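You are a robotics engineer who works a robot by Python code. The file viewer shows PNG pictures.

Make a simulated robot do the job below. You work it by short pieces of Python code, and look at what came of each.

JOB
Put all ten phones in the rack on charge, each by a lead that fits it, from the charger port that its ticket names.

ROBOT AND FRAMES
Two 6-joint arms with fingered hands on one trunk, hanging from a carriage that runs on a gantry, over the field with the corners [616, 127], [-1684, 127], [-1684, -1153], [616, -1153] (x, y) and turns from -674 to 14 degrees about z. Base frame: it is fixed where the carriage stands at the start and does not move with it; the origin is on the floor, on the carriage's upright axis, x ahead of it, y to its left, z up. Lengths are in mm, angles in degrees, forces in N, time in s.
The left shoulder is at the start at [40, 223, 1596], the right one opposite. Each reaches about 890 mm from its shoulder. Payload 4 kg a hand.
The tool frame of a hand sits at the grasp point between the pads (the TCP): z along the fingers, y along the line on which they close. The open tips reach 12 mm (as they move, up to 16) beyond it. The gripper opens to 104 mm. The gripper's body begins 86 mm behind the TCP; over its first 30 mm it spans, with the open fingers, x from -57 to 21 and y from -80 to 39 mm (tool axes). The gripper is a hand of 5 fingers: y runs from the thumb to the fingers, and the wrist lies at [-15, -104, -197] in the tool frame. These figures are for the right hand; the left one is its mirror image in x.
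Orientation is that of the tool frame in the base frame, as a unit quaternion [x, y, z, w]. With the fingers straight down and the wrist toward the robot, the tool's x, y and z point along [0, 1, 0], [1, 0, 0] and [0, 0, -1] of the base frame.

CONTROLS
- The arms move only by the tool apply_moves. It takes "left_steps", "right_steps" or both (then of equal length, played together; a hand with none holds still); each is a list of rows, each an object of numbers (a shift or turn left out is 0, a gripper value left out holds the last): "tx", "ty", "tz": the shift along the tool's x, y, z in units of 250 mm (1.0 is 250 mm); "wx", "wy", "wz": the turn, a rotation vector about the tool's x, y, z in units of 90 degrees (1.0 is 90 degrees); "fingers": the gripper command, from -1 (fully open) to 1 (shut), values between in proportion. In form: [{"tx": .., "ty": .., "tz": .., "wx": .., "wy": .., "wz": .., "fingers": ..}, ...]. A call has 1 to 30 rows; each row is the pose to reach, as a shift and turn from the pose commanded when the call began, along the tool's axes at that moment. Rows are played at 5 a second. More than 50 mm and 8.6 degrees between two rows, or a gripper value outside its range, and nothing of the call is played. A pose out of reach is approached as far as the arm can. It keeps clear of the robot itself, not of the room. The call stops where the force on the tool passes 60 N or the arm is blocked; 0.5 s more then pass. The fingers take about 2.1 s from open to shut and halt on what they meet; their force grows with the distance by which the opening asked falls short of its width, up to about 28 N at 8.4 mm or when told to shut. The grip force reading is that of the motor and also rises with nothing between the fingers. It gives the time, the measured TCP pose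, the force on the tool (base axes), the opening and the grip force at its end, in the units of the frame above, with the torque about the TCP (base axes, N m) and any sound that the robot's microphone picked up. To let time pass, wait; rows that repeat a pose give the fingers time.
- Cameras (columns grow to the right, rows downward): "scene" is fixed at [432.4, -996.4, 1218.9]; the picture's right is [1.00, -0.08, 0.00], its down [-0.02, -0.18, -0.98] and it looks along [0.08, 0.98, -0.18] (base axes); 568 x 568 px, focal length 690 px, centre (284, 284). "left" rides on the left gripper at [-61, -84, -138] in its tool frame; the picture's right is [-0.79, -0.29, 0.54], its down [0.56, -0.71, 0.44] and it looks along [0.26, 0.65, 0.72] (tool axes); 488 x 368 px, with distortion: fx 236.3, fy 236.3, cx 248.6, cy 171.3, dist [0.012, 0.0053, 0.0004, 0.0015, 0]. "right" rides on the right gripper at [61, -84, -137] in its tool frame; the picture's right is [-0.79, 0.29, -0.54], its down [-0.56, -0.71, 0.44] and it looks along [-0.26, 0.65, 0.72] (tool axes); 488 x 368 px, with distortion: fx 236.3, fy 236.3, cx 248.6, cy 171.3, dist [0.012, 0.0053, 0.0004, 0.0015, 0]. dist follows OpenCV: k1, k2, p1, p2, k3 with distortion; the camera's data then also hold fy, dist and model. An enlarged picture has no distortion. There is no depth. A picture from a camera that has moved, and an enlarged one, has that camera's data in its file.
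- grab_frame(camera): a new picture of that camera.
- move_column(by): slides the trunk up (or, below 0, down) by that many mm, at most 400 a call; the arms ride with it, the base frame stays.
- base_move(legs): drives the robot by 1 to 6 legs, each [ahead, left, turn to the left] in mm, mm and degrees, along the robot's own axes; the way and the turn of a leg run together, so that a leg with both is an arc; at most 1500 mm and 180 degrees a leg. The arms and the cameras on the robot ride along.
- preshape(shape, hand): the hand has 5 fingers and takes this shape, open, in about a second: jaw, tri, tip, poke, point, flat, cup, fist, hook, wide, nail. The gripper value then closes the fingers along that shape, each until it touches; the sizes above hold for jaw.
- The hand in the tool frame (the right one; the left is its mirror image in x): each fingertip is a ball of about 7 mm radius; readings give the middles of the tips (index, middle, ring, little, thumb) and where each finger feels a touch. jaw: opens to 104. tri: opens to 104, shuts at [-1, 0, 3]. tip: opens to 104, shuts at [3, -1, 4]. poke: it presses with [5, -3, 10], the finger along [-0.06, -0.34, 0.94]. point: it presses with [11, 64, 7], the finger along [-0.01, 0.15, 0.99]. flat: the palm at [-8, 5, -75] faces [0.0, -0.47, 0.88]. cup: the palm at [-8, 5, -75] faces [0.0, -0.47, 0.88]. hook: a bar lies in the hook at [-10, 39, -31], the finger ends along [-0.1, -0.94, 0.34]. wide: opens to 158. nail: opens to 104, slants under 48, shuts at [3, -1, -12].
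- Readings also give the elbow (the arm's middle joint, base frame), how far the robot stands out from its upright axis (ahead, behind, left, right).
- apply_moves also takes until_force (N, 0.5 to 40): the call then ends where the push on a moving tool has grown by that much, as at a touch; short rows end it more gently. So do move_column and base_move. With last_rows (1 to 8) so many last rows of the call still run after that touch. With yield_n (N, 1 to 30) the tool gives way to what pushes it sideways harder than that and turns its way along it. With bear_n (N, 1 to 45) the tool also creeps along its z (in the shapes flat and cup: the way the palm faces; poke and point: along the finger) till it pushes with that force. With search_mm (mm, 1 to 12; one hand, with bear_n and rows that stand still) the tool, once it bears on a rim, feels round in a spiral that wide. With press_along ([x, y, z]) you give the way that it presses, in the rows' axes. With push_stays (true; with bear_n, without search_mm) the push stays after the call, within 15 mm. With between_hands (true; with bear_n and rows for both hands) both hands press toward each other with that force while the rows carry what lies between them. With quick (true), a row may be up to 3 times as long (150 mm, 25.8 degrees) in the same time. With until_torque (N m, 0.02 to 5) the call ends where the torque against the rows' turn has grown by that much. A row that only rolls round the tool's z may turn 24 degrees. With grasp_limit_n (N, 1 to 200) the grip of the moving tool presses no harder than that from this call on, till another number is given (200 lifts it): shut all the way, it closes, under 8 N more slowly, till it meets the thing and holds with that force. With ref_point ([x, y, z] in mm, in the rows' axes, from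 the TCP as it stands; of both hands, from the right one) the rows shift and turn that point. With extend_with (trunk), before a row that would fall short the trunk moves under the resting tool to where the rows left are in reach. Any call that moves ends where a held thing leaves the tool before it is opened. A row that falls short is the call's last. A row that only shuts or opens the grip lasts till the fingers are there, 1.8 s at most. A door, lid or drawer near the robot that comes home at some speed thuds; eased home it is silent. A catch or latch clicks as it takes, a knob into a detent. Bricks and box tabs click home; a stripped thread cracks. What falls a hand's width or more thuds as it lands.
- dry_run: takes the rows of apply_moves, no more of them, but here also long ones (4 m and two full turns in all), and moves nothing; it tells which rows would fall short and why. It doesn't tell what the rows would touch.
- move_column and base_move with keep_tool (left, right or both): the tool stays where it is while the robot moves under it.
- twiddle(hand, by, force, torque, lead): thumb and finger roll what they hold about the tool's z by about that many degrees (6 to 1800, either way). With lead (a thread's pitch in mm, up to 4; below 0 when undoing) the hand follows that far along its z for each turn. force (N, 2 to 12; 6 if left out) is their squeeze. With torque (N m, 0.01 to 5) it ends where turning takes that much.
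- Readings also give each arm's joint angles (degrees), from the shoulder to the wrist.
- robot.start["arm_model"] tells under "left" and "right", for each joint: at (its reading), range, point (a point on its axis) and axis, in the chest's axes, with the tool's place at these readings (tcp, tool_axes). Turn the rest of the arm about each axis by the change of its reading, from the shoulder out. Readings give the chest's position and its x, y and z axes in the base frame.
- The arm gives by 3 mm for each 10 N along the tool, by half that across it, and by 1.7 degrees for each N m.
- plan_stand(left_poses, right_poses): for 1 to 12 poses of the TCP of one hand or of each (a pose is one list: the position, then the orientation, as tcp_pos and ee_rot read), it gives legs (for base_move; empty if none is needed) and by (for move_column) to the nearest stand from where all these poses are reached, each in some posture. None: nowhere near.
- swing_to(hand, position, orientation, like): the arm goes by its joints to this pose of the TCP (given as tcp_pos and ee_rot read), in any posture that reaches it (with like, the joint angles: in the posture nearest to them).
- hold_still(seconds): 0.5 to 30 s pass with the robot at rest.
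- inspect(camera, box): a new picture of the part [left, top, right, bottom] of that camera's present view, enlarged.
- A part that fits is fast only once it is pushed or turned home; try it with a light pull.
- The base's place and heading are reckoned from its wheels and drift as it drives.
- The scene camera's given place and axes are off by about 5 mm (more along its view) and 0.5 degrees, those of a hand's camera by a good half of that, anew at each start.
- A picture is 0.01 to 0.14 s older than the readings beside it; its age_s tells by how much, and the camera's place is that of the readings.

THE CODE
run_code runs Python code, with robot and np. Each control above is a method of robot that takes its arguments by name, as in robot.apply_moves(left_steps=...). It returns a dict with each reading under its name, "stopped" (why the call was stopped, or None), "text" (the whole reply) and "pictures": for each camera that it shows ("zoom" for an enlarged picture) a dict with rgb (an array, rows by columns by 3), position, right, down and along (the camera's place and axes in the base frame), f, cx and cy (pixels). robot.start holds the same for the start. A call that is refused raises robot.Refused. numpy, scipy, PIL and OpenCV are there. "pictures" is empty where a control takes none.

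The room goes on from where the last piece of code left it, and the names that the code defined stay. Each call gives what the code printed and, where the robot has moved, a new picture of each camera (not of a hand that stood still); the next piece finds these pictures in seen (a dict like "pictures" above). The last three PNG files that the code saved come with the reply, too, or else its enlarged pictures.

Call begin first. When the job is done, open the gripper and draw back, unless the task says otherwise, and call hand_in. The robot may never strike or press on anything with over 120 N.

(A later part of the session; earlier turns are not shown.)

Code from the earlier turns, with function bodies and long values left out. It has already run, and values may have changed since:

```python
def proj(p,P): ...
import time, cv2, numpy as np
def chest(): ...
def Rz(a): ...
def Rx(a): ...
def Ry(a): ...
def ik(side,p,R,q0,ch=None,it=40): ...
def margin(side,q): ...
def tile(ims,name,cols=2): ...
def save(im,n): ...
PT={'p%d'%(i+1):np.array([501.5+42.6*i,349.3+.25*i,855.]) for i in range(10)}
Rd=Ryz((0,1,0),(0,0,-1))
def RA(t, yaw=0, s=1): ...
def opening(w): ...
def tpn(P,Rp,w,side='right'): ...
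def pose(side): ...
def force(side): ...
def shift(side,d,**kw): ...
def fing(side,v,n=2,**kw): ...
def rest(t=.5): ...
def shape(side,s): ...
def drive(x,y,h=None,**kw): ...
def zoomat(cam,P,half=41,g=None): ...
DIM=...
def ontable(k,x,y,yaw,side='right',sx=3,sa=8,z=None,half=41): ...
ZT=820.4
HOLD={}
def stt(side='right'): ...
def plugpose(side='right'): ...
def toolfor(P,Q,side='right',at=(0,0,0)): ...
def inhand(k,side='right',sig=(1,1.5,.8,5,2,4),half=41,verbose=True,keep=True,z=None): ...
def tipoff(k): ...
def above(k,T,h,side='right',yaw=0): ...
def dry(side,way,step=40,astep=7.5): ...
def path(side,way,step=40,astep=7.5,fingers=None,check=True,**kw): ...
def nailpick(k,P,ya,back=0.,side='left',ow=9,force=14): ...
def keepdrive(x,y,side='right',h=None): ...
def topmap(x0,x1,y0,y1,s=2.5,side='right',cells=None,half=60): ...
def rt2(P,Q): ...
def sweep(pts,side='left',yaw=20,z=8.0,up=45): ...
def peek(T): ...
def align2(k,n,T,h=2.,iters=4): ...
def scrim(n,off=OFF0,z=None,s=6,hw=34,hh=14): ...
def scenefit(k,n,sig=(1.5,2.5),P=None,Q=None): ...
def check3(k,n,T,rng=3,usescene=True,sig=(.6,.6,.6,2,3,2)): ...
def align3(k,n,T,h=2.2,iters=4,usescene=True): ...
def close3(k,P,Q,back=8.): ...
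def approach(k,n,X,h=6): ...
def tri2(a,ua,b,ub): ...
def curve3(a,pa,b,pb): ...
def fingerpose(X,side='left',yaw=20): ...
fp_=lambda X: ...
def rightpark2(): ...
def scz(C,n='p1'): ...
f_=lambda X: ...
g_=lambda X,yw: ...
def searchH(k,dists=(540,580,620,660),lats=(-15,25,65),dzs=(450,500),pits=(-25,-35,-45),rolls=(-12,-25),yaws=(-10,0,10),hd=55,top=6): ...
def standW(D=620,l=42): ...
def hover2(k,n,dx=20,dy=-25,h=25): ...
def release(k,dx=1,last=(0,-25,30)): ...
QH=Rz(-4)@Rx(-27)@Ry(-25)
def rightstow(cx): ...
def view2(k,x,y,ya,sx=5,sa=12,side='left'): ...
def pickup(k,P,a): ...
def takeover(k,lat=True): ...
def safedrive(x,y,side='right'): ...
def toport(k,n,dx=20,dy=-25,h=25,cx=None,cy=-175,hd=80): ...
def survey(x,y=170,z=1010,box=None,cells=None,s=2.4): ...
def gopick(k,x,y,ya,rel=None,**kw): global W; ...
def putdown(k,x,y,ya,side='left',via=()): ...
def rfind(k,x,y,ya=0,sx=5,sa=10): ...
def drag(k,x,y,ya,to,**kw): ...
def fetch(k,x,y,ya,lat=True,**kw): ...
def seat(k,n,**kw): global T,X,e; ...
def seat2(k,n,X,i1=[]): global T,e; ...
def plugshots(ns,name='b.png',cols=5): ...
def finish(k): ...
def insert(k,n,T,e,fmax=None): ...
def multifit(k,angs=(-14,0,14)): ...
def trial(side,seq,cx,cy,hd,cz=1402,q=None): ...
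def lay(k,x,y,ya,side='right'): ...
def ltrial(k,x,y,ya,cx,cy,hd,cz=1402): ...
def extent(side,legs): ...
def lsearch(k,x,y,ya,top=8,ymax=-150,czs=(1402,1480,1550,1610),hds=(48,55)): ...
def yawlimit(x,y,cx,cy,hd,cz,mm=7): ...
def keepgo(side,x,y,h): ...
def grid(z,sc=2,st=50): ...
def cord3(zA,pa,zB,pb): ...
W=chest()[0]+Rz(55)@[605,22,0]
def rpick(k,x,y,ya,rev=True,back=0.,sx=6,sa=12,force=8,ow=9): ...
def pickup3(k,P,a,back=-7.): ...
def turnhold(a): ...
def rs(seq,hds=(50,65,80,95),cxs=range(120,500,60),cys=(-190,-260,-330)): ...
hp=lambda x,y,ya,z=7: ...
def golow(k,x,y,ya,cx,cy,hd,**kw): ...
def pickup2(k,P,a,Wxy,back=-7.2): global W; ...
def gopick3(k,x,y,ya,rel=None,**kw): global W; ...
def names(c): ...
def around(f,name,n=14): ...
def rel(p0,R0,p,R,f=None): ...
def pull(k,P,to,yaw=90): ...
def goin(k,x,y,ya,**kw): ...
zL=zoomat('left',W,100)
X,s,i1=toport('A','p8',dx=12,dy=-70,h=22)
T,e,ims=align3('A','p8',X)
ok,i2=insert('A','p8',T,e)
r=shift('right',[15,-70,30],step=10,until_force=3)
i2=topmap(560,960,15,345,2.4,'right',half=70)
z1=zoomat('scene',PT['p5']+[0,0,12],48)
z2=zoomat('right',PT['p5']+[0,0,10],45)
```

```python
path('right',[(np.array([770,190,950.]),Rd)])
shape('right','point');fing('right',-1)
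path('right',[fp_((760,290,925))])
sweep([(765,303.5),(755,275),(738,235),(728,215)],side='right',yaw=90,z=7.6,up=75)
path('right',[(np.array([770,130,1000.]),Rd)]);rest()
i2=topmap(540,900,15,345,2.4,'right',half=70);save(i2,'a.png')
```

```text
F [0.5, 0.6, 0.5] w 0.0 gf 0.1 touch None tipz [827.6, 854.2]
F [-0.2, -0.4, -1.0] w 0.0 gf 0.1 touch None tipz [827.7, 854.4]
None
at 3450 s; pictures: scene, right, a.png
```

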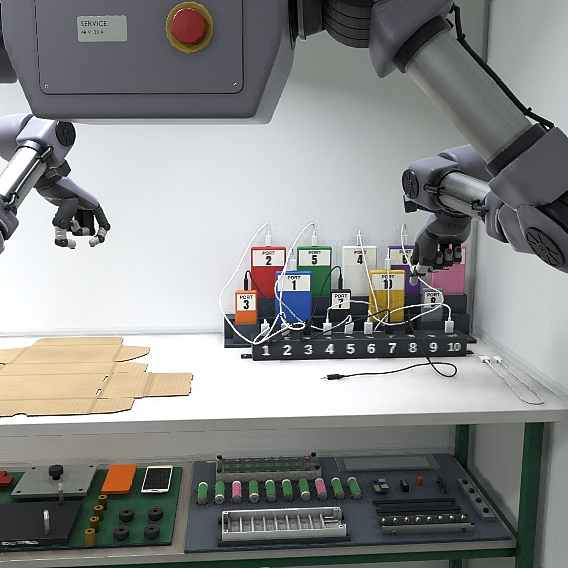

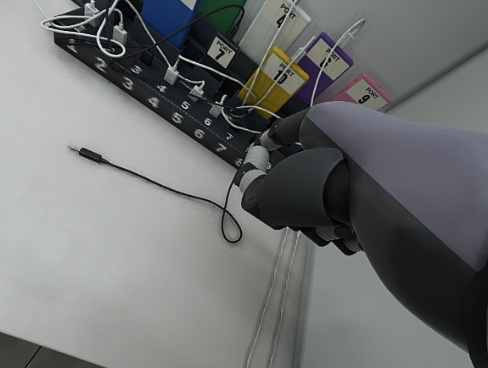

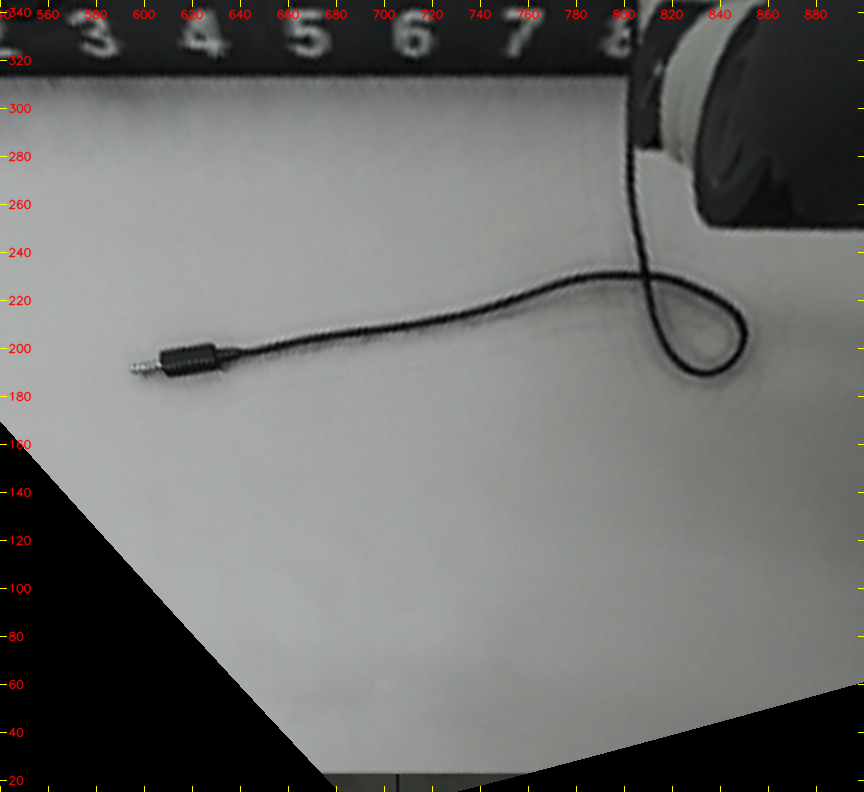

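```python
def lpose(k,x,y,ya,cx,cy,hd,cz=1402):
    cp=np.array([cx,cy,cz]);H=Rz(hd);w=DIM[k]['w'];q=np.array([15.,5,0,80,0,-60,0]);y0=hd-60;m=99;j2=99
    seq=[tpn(np.array([x,y,ZT+100]),RA(0,y0+(ya-y0)*f),w,'left') for f in(.33,.66)]+[tpn(np.array([x,y,ZT+52])+Rz(ya)@[12,18,0],RA(0,ya),w,'left'),tpn(np.array([x,y,ZT+7]),RA(0,ya),w,'left'),tpn(np.array([x,y,ZT+45]),RA(0,ya),w,'left')]
    for p,R in seq:
        q,e,Pj=ik('left',p,R,q,(cp,H))
        if e>1: return -1,-99,q
        m=min(m,margin('left',q));j2=min(j2,q[1])
    return m,j2,q
out=[]
for hd in(15,25,35,45,55,70):
    for cx in(370,410,450,490):
        for cy in(-200,-260,-320,-380,-440):
            m,j2,q=lpose('P',618,195,98,cx,cy,hd)
            if m>8: out.append((round(m),round(j2),hd,cx,cy,q.round().tolist()))
out.sort(reverse=True)
for o in out[:12]: print(o)
```

```text
(34, 12, 25, 410, -440, [11.0, 13.0, 0.0, 71.0, -27.0, -80.0, 92.0])
(33, 18, 25, 490, -440, [-2.0, 20.0, 0.0, 84.0, -20.0, -81.0, 94.0])
(33, 15, 25, 450, -440, [4.0, 16.0, 0.0, 78.0, -24.0, -81.0, 92.0])
(32, 9, 25, 370, -440, [17.0, 10.0, 0.0, 62.0, -31.0, -79.0, 93.0])
(31, 8, 35, 490, -440, [9.0, 9.0, 0.0, 74.0, -31.0, -76.0, 85.0])
(30, 19, 15, 370, -440, [6.0, 21.0, 0.0, 74.0, -19.0, -84.0, 99.0])
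(30, 12, 25, 490, -380, [-7.0, 13.0, 0.0, 91.0, -26.0, -85.0, 94.0])
(29, 22, 15, 410, -440, [-2.0, 24.0, 0.0, 81.0, -15.0, -85.0, 101.0])
(29, 9, 25, 450, -380, [-1.0, 10.0, 0.0, 86.0, -30.0, -85.0, 93.0])
(29, 6, 25, 410, -380, [5.0, 7.0, 0.0, 79.0, -33.0, -84.0, 93.0])
(28, 5, 35, 450, -440, [15.0, 5.0, 0.0, 67.0, -34.0, -75.0, 86.0])
(27, 4, 25, 370, -380, [12.0, 4.0, 0.0, 71.0, -36.0, -83.0, 93.0])
at 3450 s; pictures: none, as the robot has not moved
```

```python
rightstow(450)
legs=[(380,-330,60),(410,-430,25)];ex=extent('right',legs);print(ex,extent('left',legs));assert ex[0]<915
for g in legs: drive(*g)
P,a,s,im=goin('P',618,195,98);save(im,'a.png')
```

```text
[869. 185.] [676. 273.]
every row is in reach
P [618.2 194.7 824.8] 98.8 0.68
at 3469 s; pictures: scene, right, left, a.png
```

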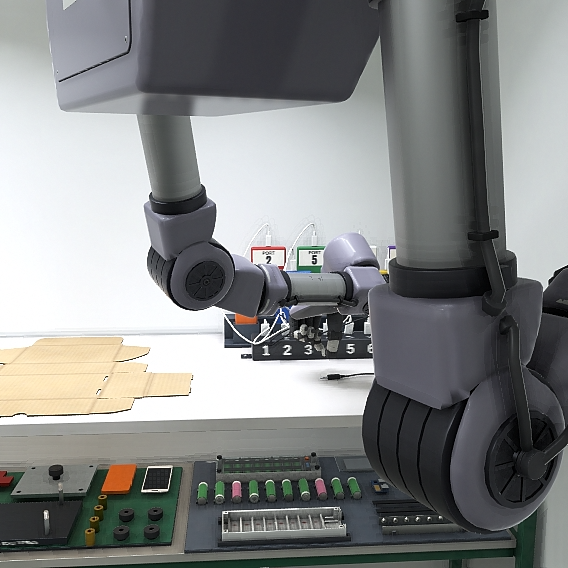

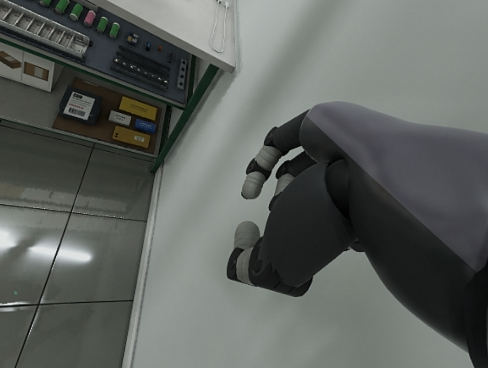

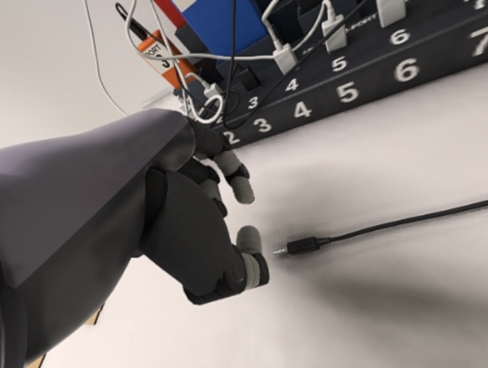

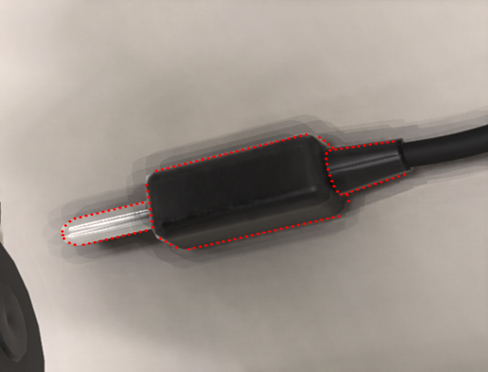

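```python
k='P';w=8.5
t=dry('left',[tpn((635,140,ZT+55),RA(0,55),w,'left'),tpn((700,140,ZT+80),RA(0,0),w,'left')])['text'].split('\n')[0][:150];print(t);assert 'every row' in t
nailpick('P',P,a,back=-7,force=9)
P,Q=plugpose('left')
path('left',[toolfor(P+[0,-10,15],Q,'left'),toolfor(np.array([635,140,ZT+50]),Rz(55),'left'),toolfor(np.array([700,140,ZT+75]),Rz(0)@Rx(-5),'left')],step=25)
keepgo('left',415,-320,55)
W=chest()[0]+Rz(55)@[605,22,0];W[2]=chest()[0][2]-460
path('left',[toolfor(W,QH,'left')],step=25);rest();stt('left')
z,i1=inhand(k,'left',sig=(1,1.5,.8,5,2,4));zL=zoomat('left',W,100);tile([i1,zL['rgb']],'a.png',2)
```

```text
every row is in reach
F [0.2, -1.7, 0.9] w 17.8 gf 0.1 touch ----t tipz [828.5, 827.1]
F [0.8, -0.7, 3.2] w 6.1 gf 5.4 touch i---t tipz [826.7, 827.4]
F [-0.4, 0.4, 0.7] w 4.4 gf 9.0 touch i---t tipz [841.9, 842.2]
Traceback (most recent call last):
  File "code355", line 6, in <module>
    keepgo('left',415,-320,55)
    ~~~~~~^^^^^^^^^^^^^^^^^^^^
  File "code260", line 5, in keepgo
    if e>2 or m<4 or P[:,0].max()>945: raise RuntimeError('keepgo %s %s'%(q,e))
                                       ^^^^^^^^^^^^^^^^^^^^^^^^^^^^^^^^^^^^^^^^
RuntimeError: keepgo [ 18.43 -19.54   0.    76.41   7.79 -67.13 -36.02] 0.011360847125866458
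at 3480 s; pictures: scene, left
```

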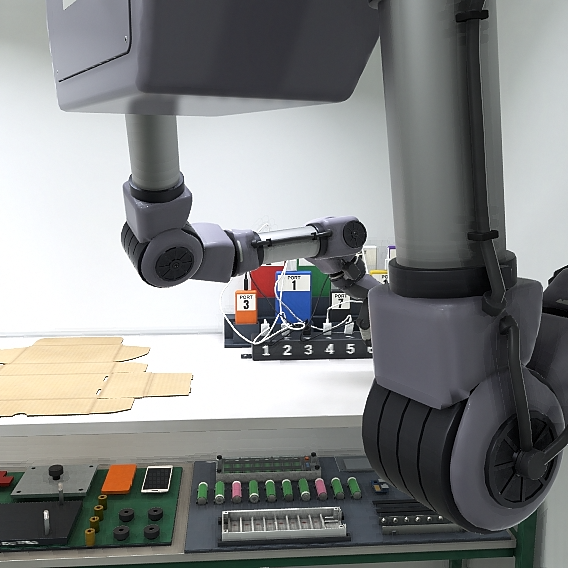

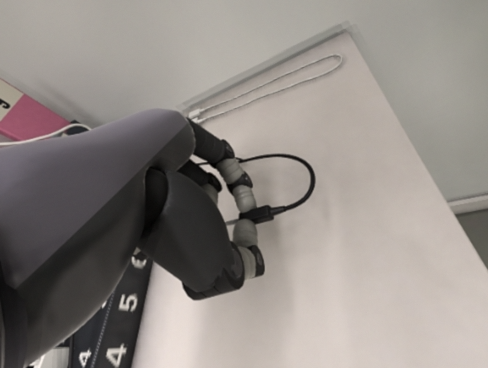

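```python
path('left',[toolfor(np.array([730,170,925.]),Rz(-8)@Rx(-22)@Ry(-20),'left')],step=25)
keepgo('left',415,-330,55)
W=chest()[0]+Rz(55)@[605,22,0];W[2]=chest()[0][2]-460
path('left',[toolfor(W,QH,'left')],step=25);rest();stt('left')
z,i1=inhand(k,'left',sig=(1,1.5,.8,5,2,4));zL=zoomat('left',W,100);zA=zoomat('right',W+[20,-20,-30],60);tile([i1,zL['rgb'],zA['rgb']],'a.png',3)
```

```text
margin 16 tool moved 2.0
F [0.0, 0.4, 0.4] w 3.2 gf 8.7 touch i---t tipz [945.5, 939.0]
fit 0.73 moved [-0.62  1.39 -0.46 -2.4  -3.59 -1.43] sd [0.3 0.3 0.6 0.9 1.1 0.4] tips in plug [9.  6.1 2.8] [-8.9  5.9  4.4]
at 3490 s; pictures: scene, right, left, a.png
```

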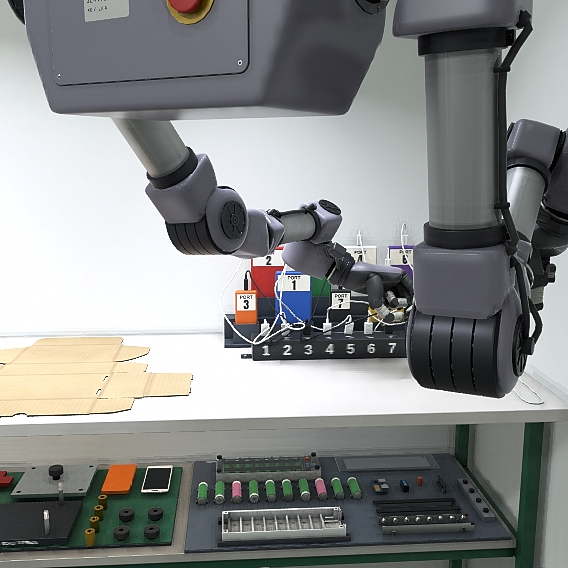

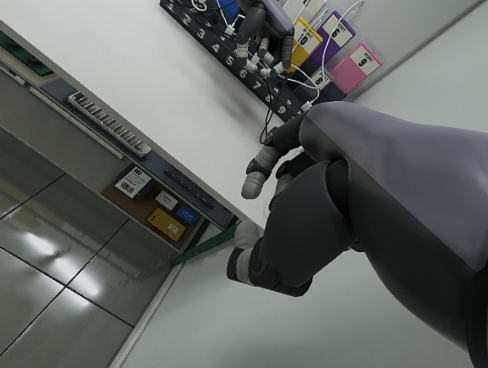

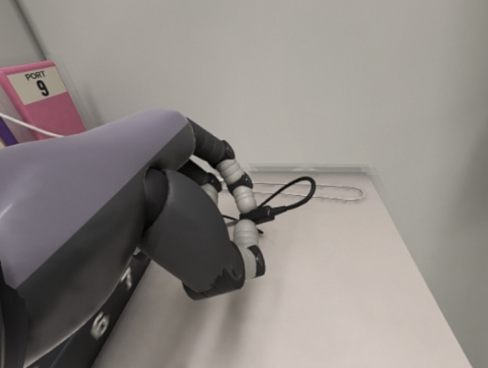

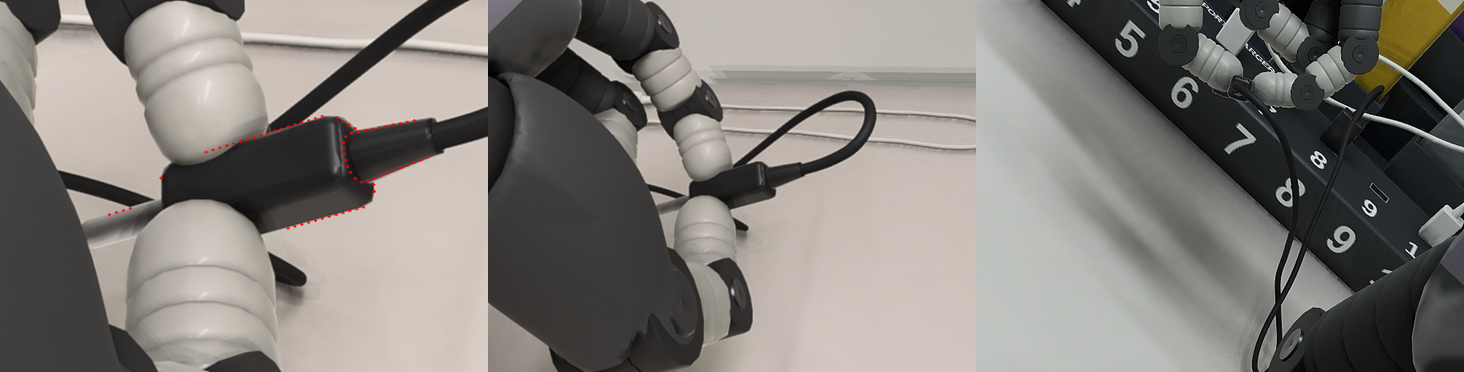

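```python
P,Q=plugpose('left')
pa=np.array([(265,88),(282,103),(299,125),(317,170),(319,215),(307,265),(289,330)],float);t=np.r_[0,np.cumsum(np.linalg.norm(np.diff(pa,axis=0),axis=1))];u=np.linspace(0,t[-1],300);AA=np.c_[np.interp(u,t,pa[:,0]),np.interp(u,t,pa[:,1])]
for b in[(340,162),(362,150),(384,115),(372,95),(332,105),(282,135),(247,165)]:
    r=[tri2(zA,a_,zL,b) for a_ in AA];j=int(np.argmin([x[1] for x in r]));print(b,r[j],(Q.T@(r[j][0]-P)).round(1))
```

```text
(340, 162) (array([816. , 147.9, 890.4]), np.float64(0.0)) [ 38.1   5.7 -85.8]
(362, 150) (array([813.5, 139.7, 899.2]), np.float64(0.1)) [ 38.6  -5.9 -81.7]
(384, 115) (array([751.5, 141.8, 961.9]), np.float64(0.0)) [ 11.1 -40.1  -5.2]
(372, 95) (array([794. , 139.9, 939.1]), np.float64(0.0)) [ 38.7 -26.7 -42.5]
(332, 105) (array([772.2, 153.9, 950.1]), np.float64(0.0)) [ 26.  -21.9 -17.8]
(282, 135) (array([761.7, 168.3, 946.6]), np.float64(0.0)) [17.  -8.7 -9.1]
(247, 165) (array([752.4, 177.7, 942.8]), np.float64(0.1)) [ 8.4  0.4 -3.5]
at 3490 s; pictures: none, as the robot has not moved
```

```python
ims=takeover('P',False);tile(ims,'a.png',3)
```

```text
R 0.67 [ 0.66  0.61 -1.25  4.63  5.18  1.14] rtips [[10.7, -49.6, 24.2], [10.7, -54.9, -10.2]]
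R 0.50 [-1.2   0.47  0.35  0.58  7.25 -4.45] rtips [[1.8, -7.7, 17.5], [3.3, -10.5, -17.1]]
F [-0.4, 0.9, -0.7] w 6.1 gf 12.7 touch i---t tipz [953.9, 935.2]
[[-0.5, -9.2, 11.1], [1.2, -7.9, -10.1]]
L 0.78 [  0.21  -0.51  -0.63  -1.86 -10.46  -0.87] R 0.64 [ 0.55  0.11 -0.13  0.22  0.48 -0.68] rtips [[0.4, -9.1, 9.4], [-1.2, -7.4, -9.7]]
at 3505 s; pictures: scene, right, left, a.png
```

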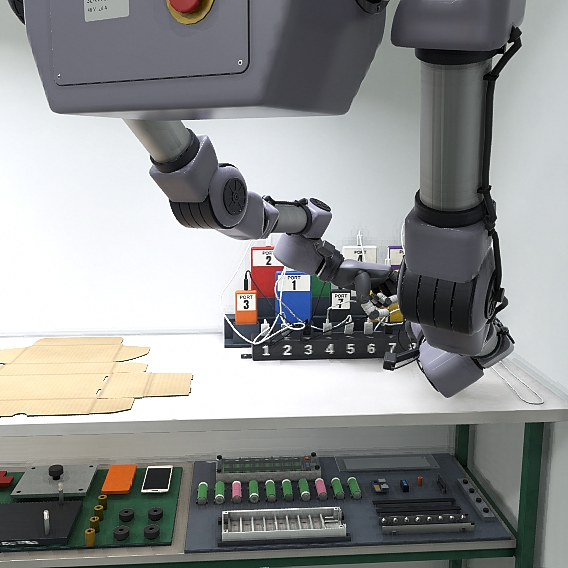

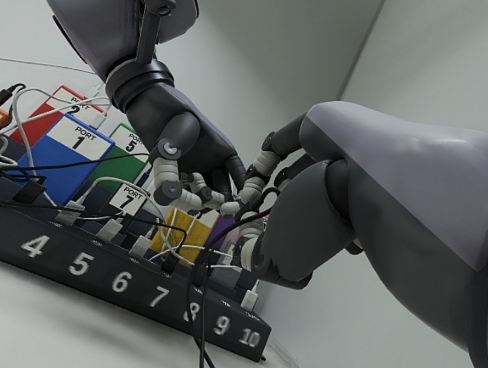

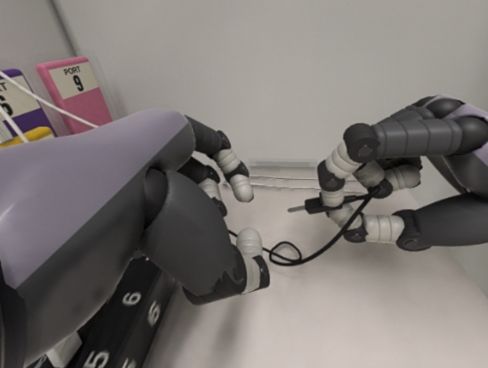

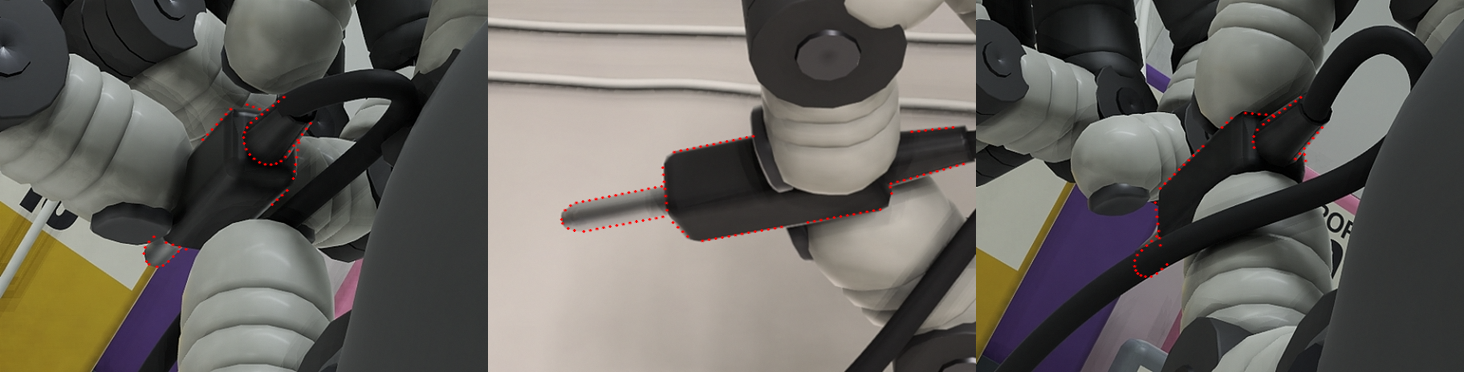

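```python
stt('right');print(PT['f8'])
X,s,i1=toport('P','f8',dx=14,cx=510,cy=-200)
tile(i1,'a.png',2)
```

```text
F [0.0, -1.0, 0.7] w 6.2 gf 12.3 touch i---t tipz [952.6, 935.8]
[865.5 430.7 939.4]
F [0.1, 0.2, 0.1] w 6.5 gf 13.4 touch i---t tipz [999.2, 998.3]
fit 0.48 moved [ 0.38  0.2  -0.07 -1.19  2.56 -2.99] sd [0.3 0.5 0.3 0.4 1.9 0.3] tips in plug [ 0.1 -9.5  9.3] [ 1.6 -8.3 -9.9]
[866.25 431.85 939.4 ] 0.95 [0.75 1.15 0.  ] [29.8, -1.8, 0.0, 74.9, -6.9, -65.2, 19.8]
at 3530 s; pictures: scene, right, left, a.png
```

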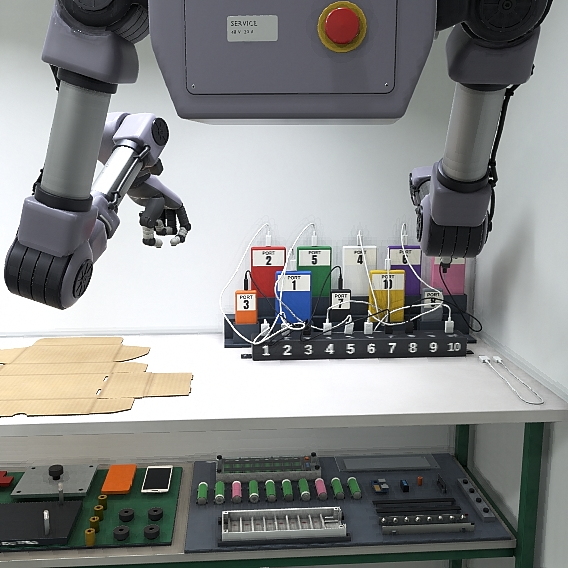

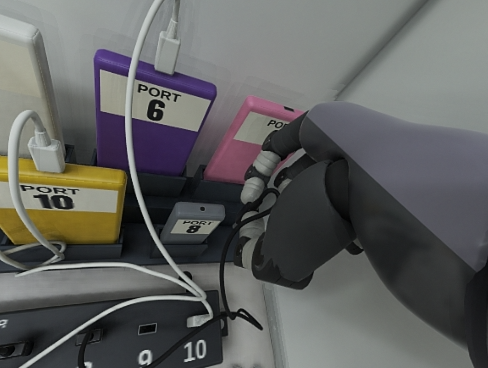

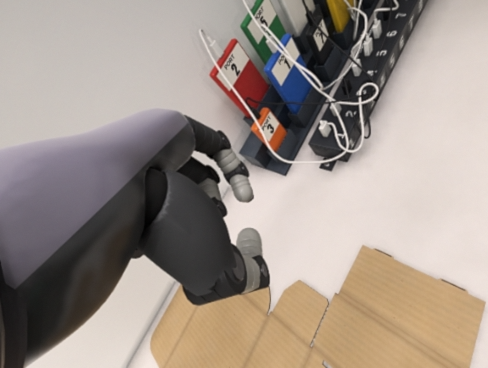

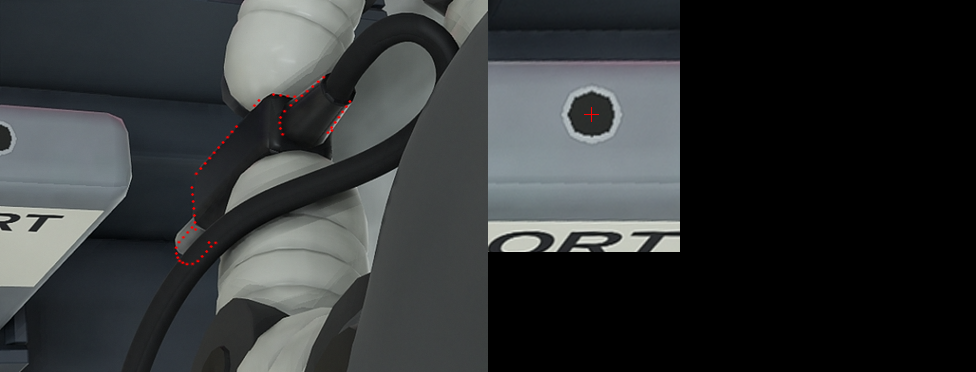

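```python
r=path('right',[above('P',X,18),above('P',X,8)],step=6,until_force=3);rest();stt('right');print(r['stopped'])
T,e,tl,ims=check3('P','f8',X,sig=(.5,.5,.5,2,2,2));tile(ims,'a.png',2)
```

```text
F [0.1, 1.3, -0.8] w 6.5 gf 12.9 touch i---t tipz [982.6, 981.4]
None
scene 0.56 dx 1.2 h 7.5 est h 8.3 tilt y -1.2
  hand: plug 0.51 rim 0.91 vis 1.00 T-PT [-0.4  0.8  0.8] e [ 1.2 -0.1  7.5] tilt [-0.3  0.3 -0.6]
at 3533 s; pictures: scene, right, a.png
```

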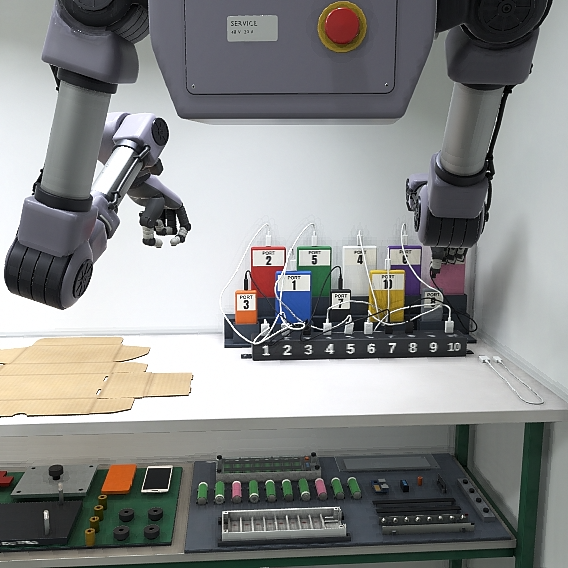

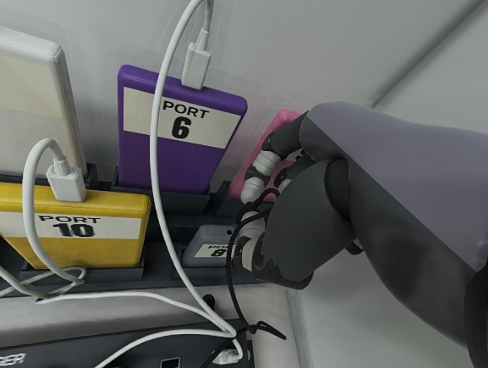

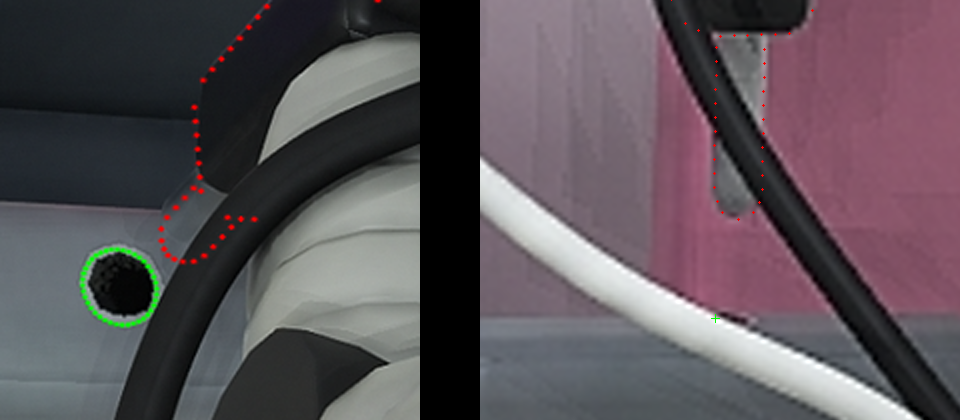

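```python
for j in range(3):
    path('right',[above('P',T,2.4)],step=2,until_force=3);rest()
    T,e,tl,ims=check3('P','f8',T,sig=(.3,.3,.3,1,.5,1))
    if np.abs(e[:2]).max()<.5: break
tile(ims,'a.png',2)
```

```text
scene 0.53 dx -0.3 h 2.9 est h 3.4 tilt y -0.8
  hand: plug 0.52 rim 0.49 vis 0.70 T-PT [-0.5  0.6  0.5] e [-0.   0.2  2.9] tilt [ 0.1  0.2 -0. ]
at 3534 s; pictures: scene, right, a.png
```

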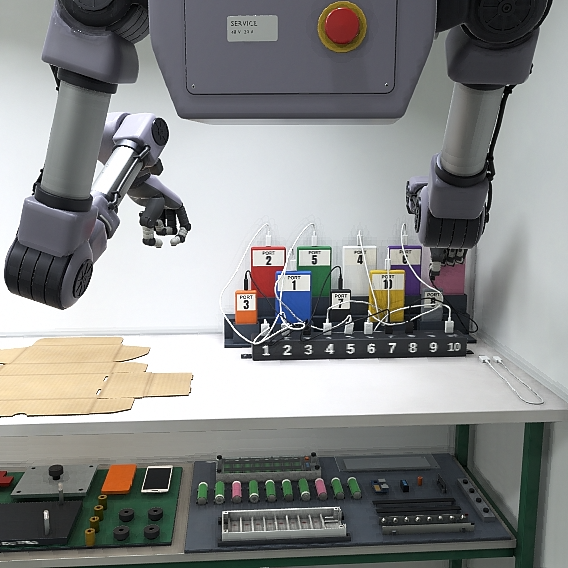

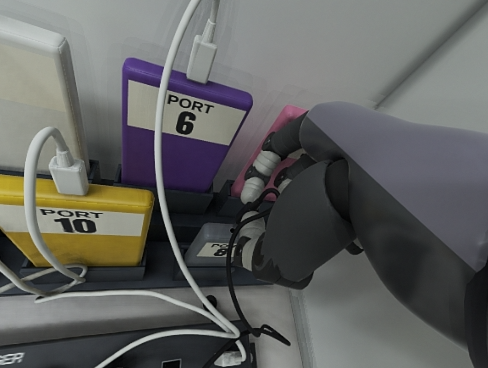

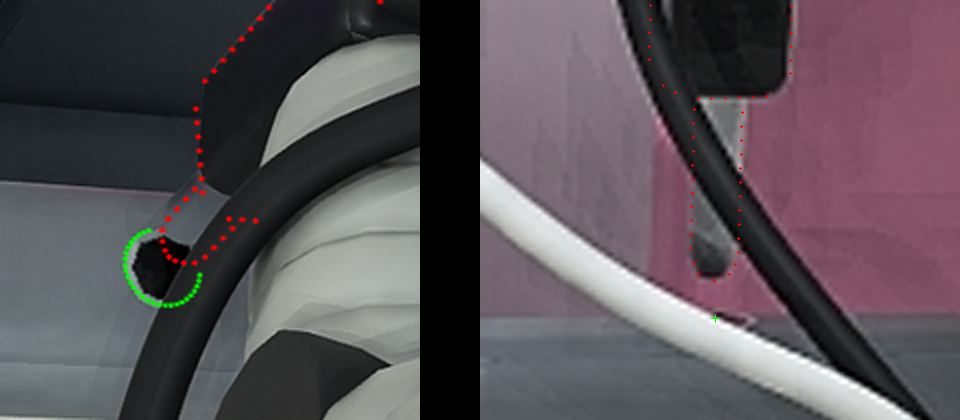

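```python
P,Q=plugpose();tip=P+Q@tipoff('P');z=zoomat('right',tip+[0,0,3],41);u=proj(z,tip);uT=proj(z,T)
im=z['rgb'].astype(float);x0,y0=int(u[0])-60,int(u[1])-70
cr=cv2.resize(np.clip((im[y0:y0+130,x0:x0+130]-20)*1.7,0,255).astype(np.uint8),None,fx=7,fy=7,interpolation=cv2.INTER_CUBIC)
for X_,col in[(tip,(255,0,0)),(tip+[0,0,1.75],(255,255,0)),(tip+[0,0,14],(255,255,0)),(T,(0,255,0)),(tip+[0,1,1.75],(0,255,255)),(tip+[1,0,1.75],(255,0,255))]:
    q=proj(z,X_);cv2.drawMarker(cr,(int((q[0]-x0)*7),int((q[1]-y0)*7)),col,0,14,2)
save(cr,'a.png')
```

```text
at 3534 s; pictures: a.png
```

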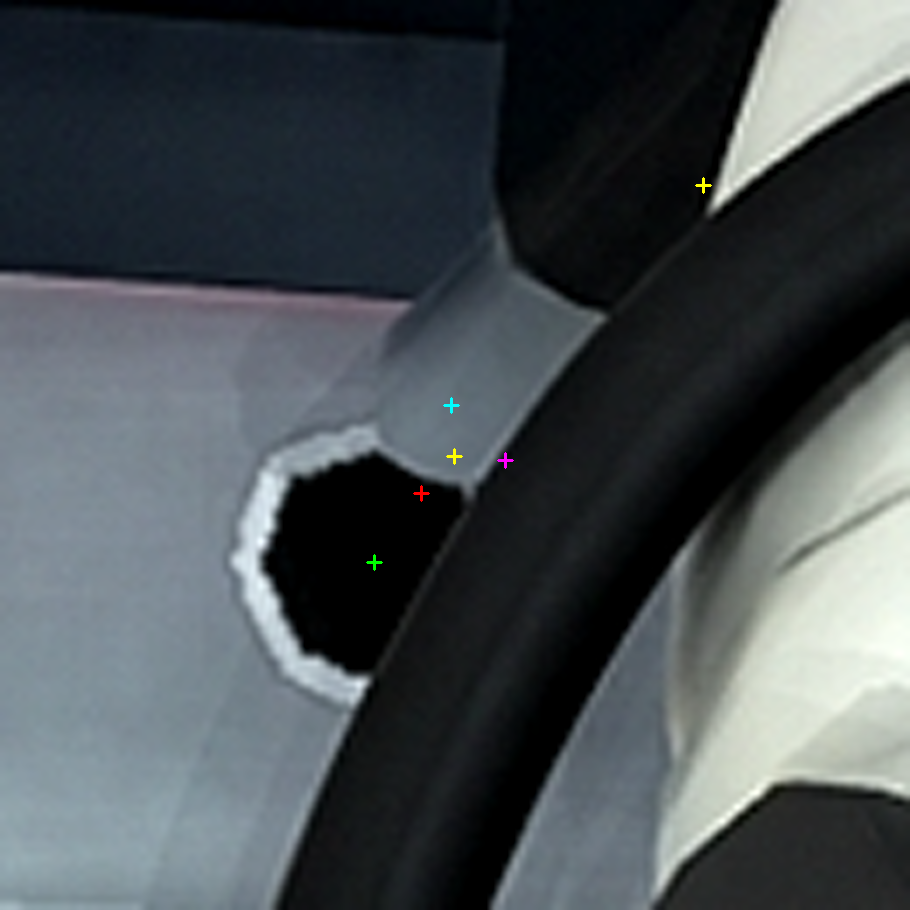

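```python
p,R=pose('right');P,Q=plugpose();HOLD['right']=(R.T@(P+[0,.9,.5]-p),R.T@Q)
e=np.array([-.1,1.1,3.3])
ok,i2=insert('P','f8',T,e);tile(i2,'a.png',2);print(ok)
```

```text
scene 0.34 dx 0.1 h -8.8 est h -14.9 tilt y -0.5
   >> heard: snap
0.9/0.1:(-0,-0,8.5) 1.8/0.5:(0,-1,10.0) 2.7/4.6:(-0,-2,6.4) 3.6/4.9:(-1,-0,7.7) | lat [ 0.  -1.1] gf 13.3
True
at 3555 s; pictures: scene, right, a.png
```

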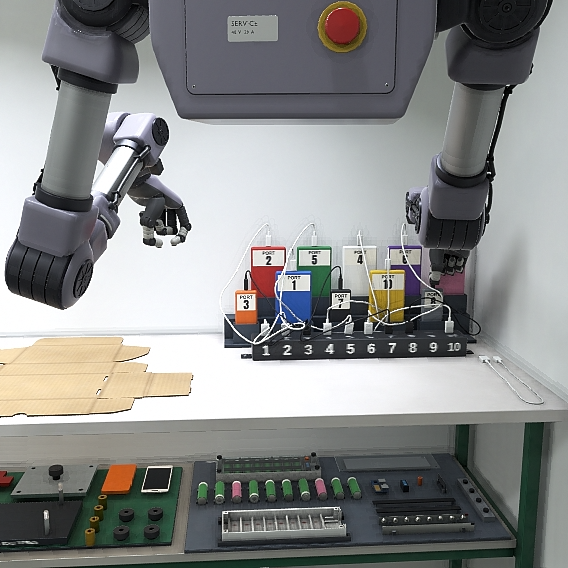

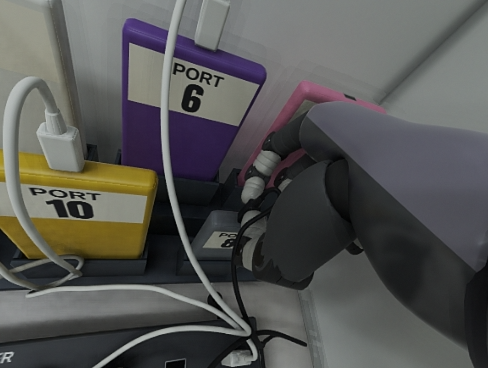

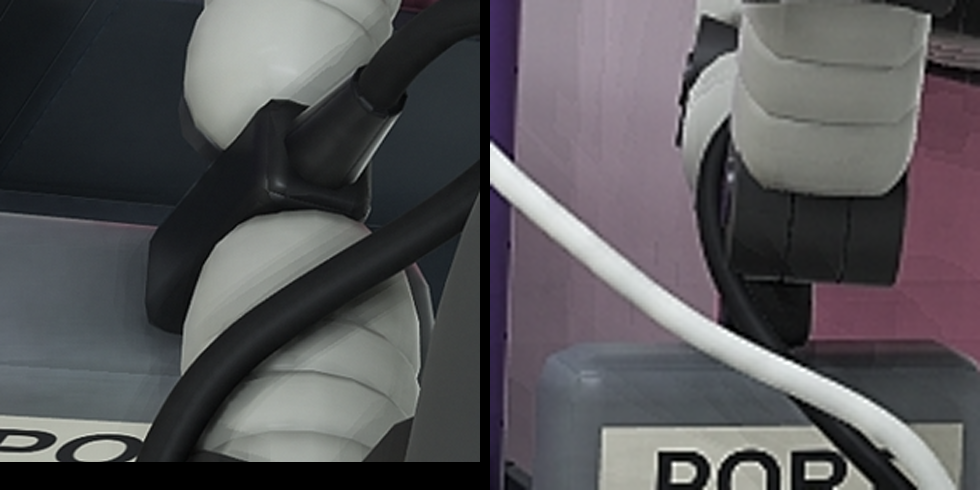

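```python
def release2(k,moves):
    c,Rc=pose('right');F=force('right')
    path('right',[(c+[0,0,.42*max(F[2]-2,0)],Rc)],step=1.5);stt('right')
    fing('right',opening(DIM[k]['t']+8),n=4)
    for d in moves:
        r=shift('right',d,step=5,until_force=3)
        if r['stopped']: stt('right');raise RuntimeError('touch on release')
    stt('right')
release2('P',[[14,-1,1],[16,-3,6],[4,-15,35],[0,-110,15]])
path('right',[(np.array([885,215,1000.]),Rd)]);rest()
zA=zoomat('right',np.array([850,360,915.]),95);zB=zoomat('scene',np.array([850,350,925.]),56)
save(grid(zA),'a.png');save(grid(zB),'b.png')
```

```text
F [0.3, -0.3, 5.3] w 7.9 gf 12.7 touch i---t tipz [956.7, 955.8]
F [0.4, -0.2, 0.3] w 17.9 gf 0.0 touch None tipz [1012.6, 1011.4]
at 3570 s; pictures: scene, right, a.png, b.png
```

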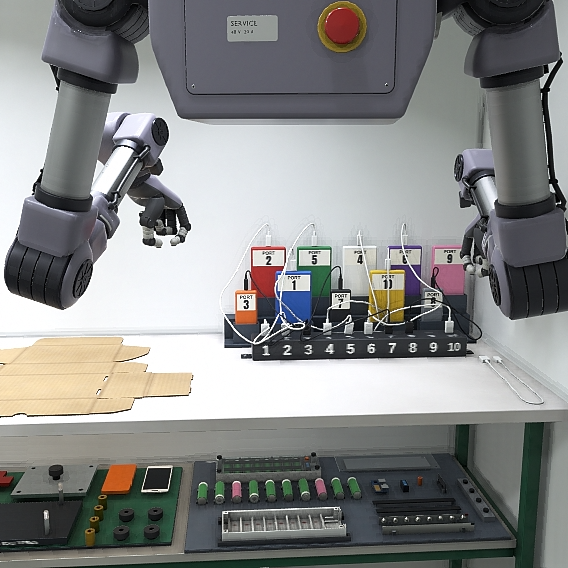

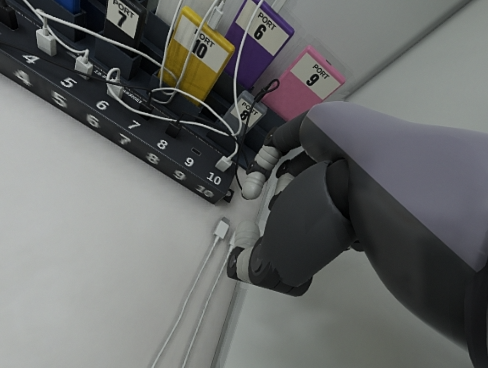

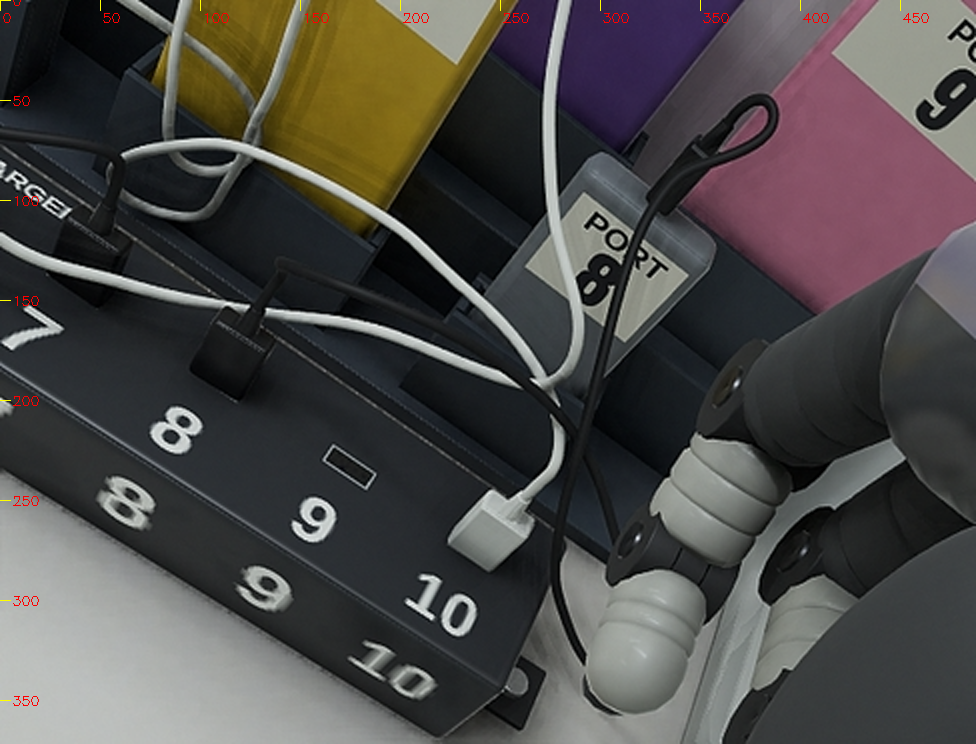

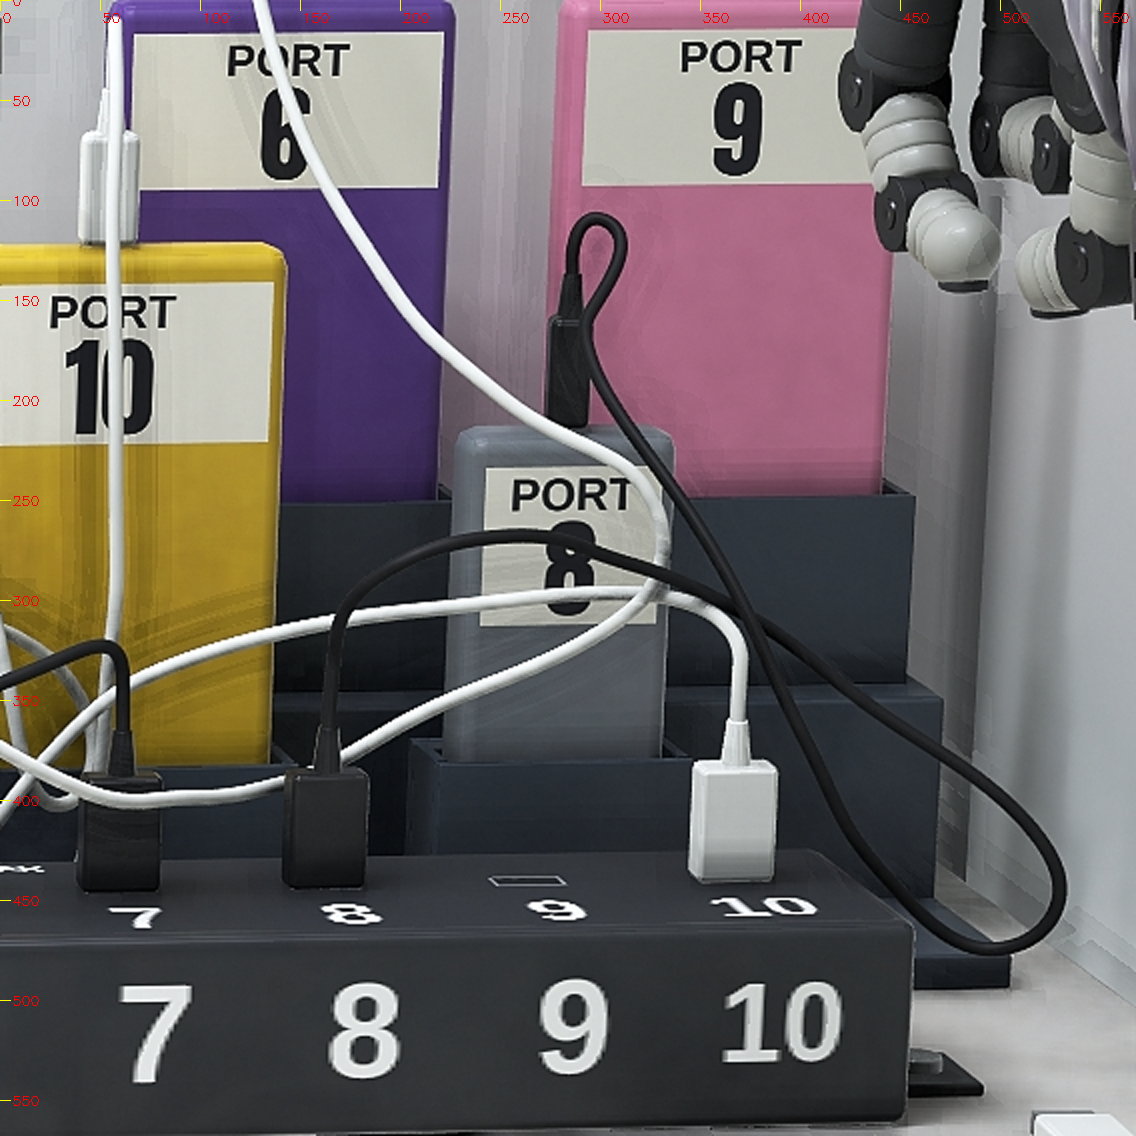

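```python
path('right',[(np.array([860,170,960.]),RA(0,70))])
shape('right','point');fing('right',-1)
path('right',[fingerpose((925,255,ZT+80),'right',40)]);rest()
P,a,s,im=ontable('A',932,284,-3,'right',sx=5,sa=8);print(P.round(1),a,s)
save(im,'a.png')
```

```text
[929.5 283.6 824.5] -2.3314345835959944 0.6997857615200413
at 3575 s; pictures: scene, right, a.png
```

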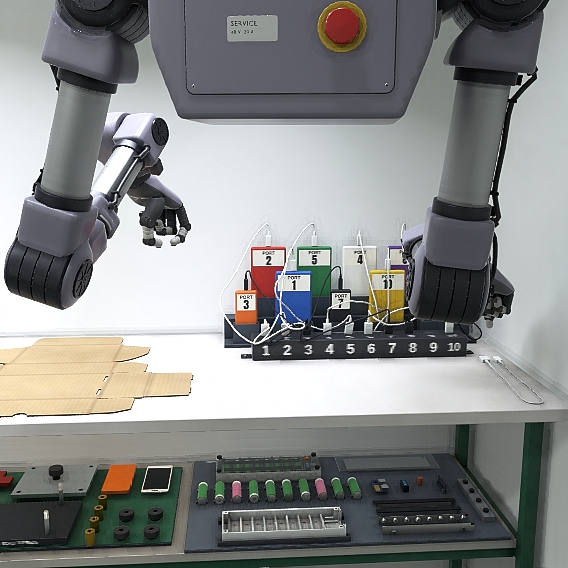

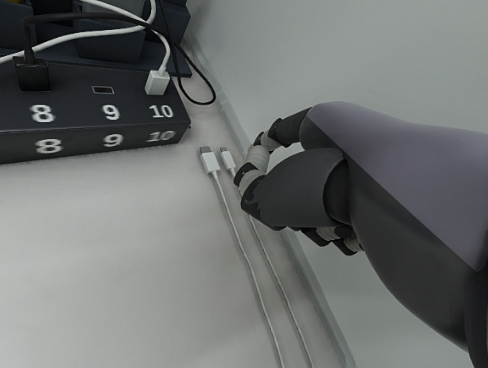

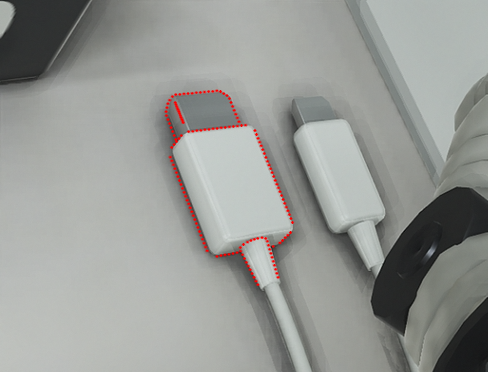

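```python
keepdrive(440,-190)
pull('A',P,[(900,266),(850,250),(820,243)],yaw=40)
path('right',[fingerpose((945,250,ZT+80),'right',35)]);rest()
P,a,s,im=ontable('C',956,283,-3,'right',sx=6,sa=10);print(P.round(1),a,s)
i2=topmap(760,1000,100,345,3,'right',half=80);tile([im,i2],'a.png',2)
```

```text
F [-0.1, 0.2, 2.3] w 0.0 gf 0.2 touch i---- tipz [832.5, 860.1]
F [0.1, -0.1, -0.1] w 96.2 gf 0.0 touch i---- tipz [833.4, 860.1]
[957.5 283.5 823.6] -2.856081221476252 0.6882272444396819
at 3591 s; pictures: scene, right, left, a.png
```

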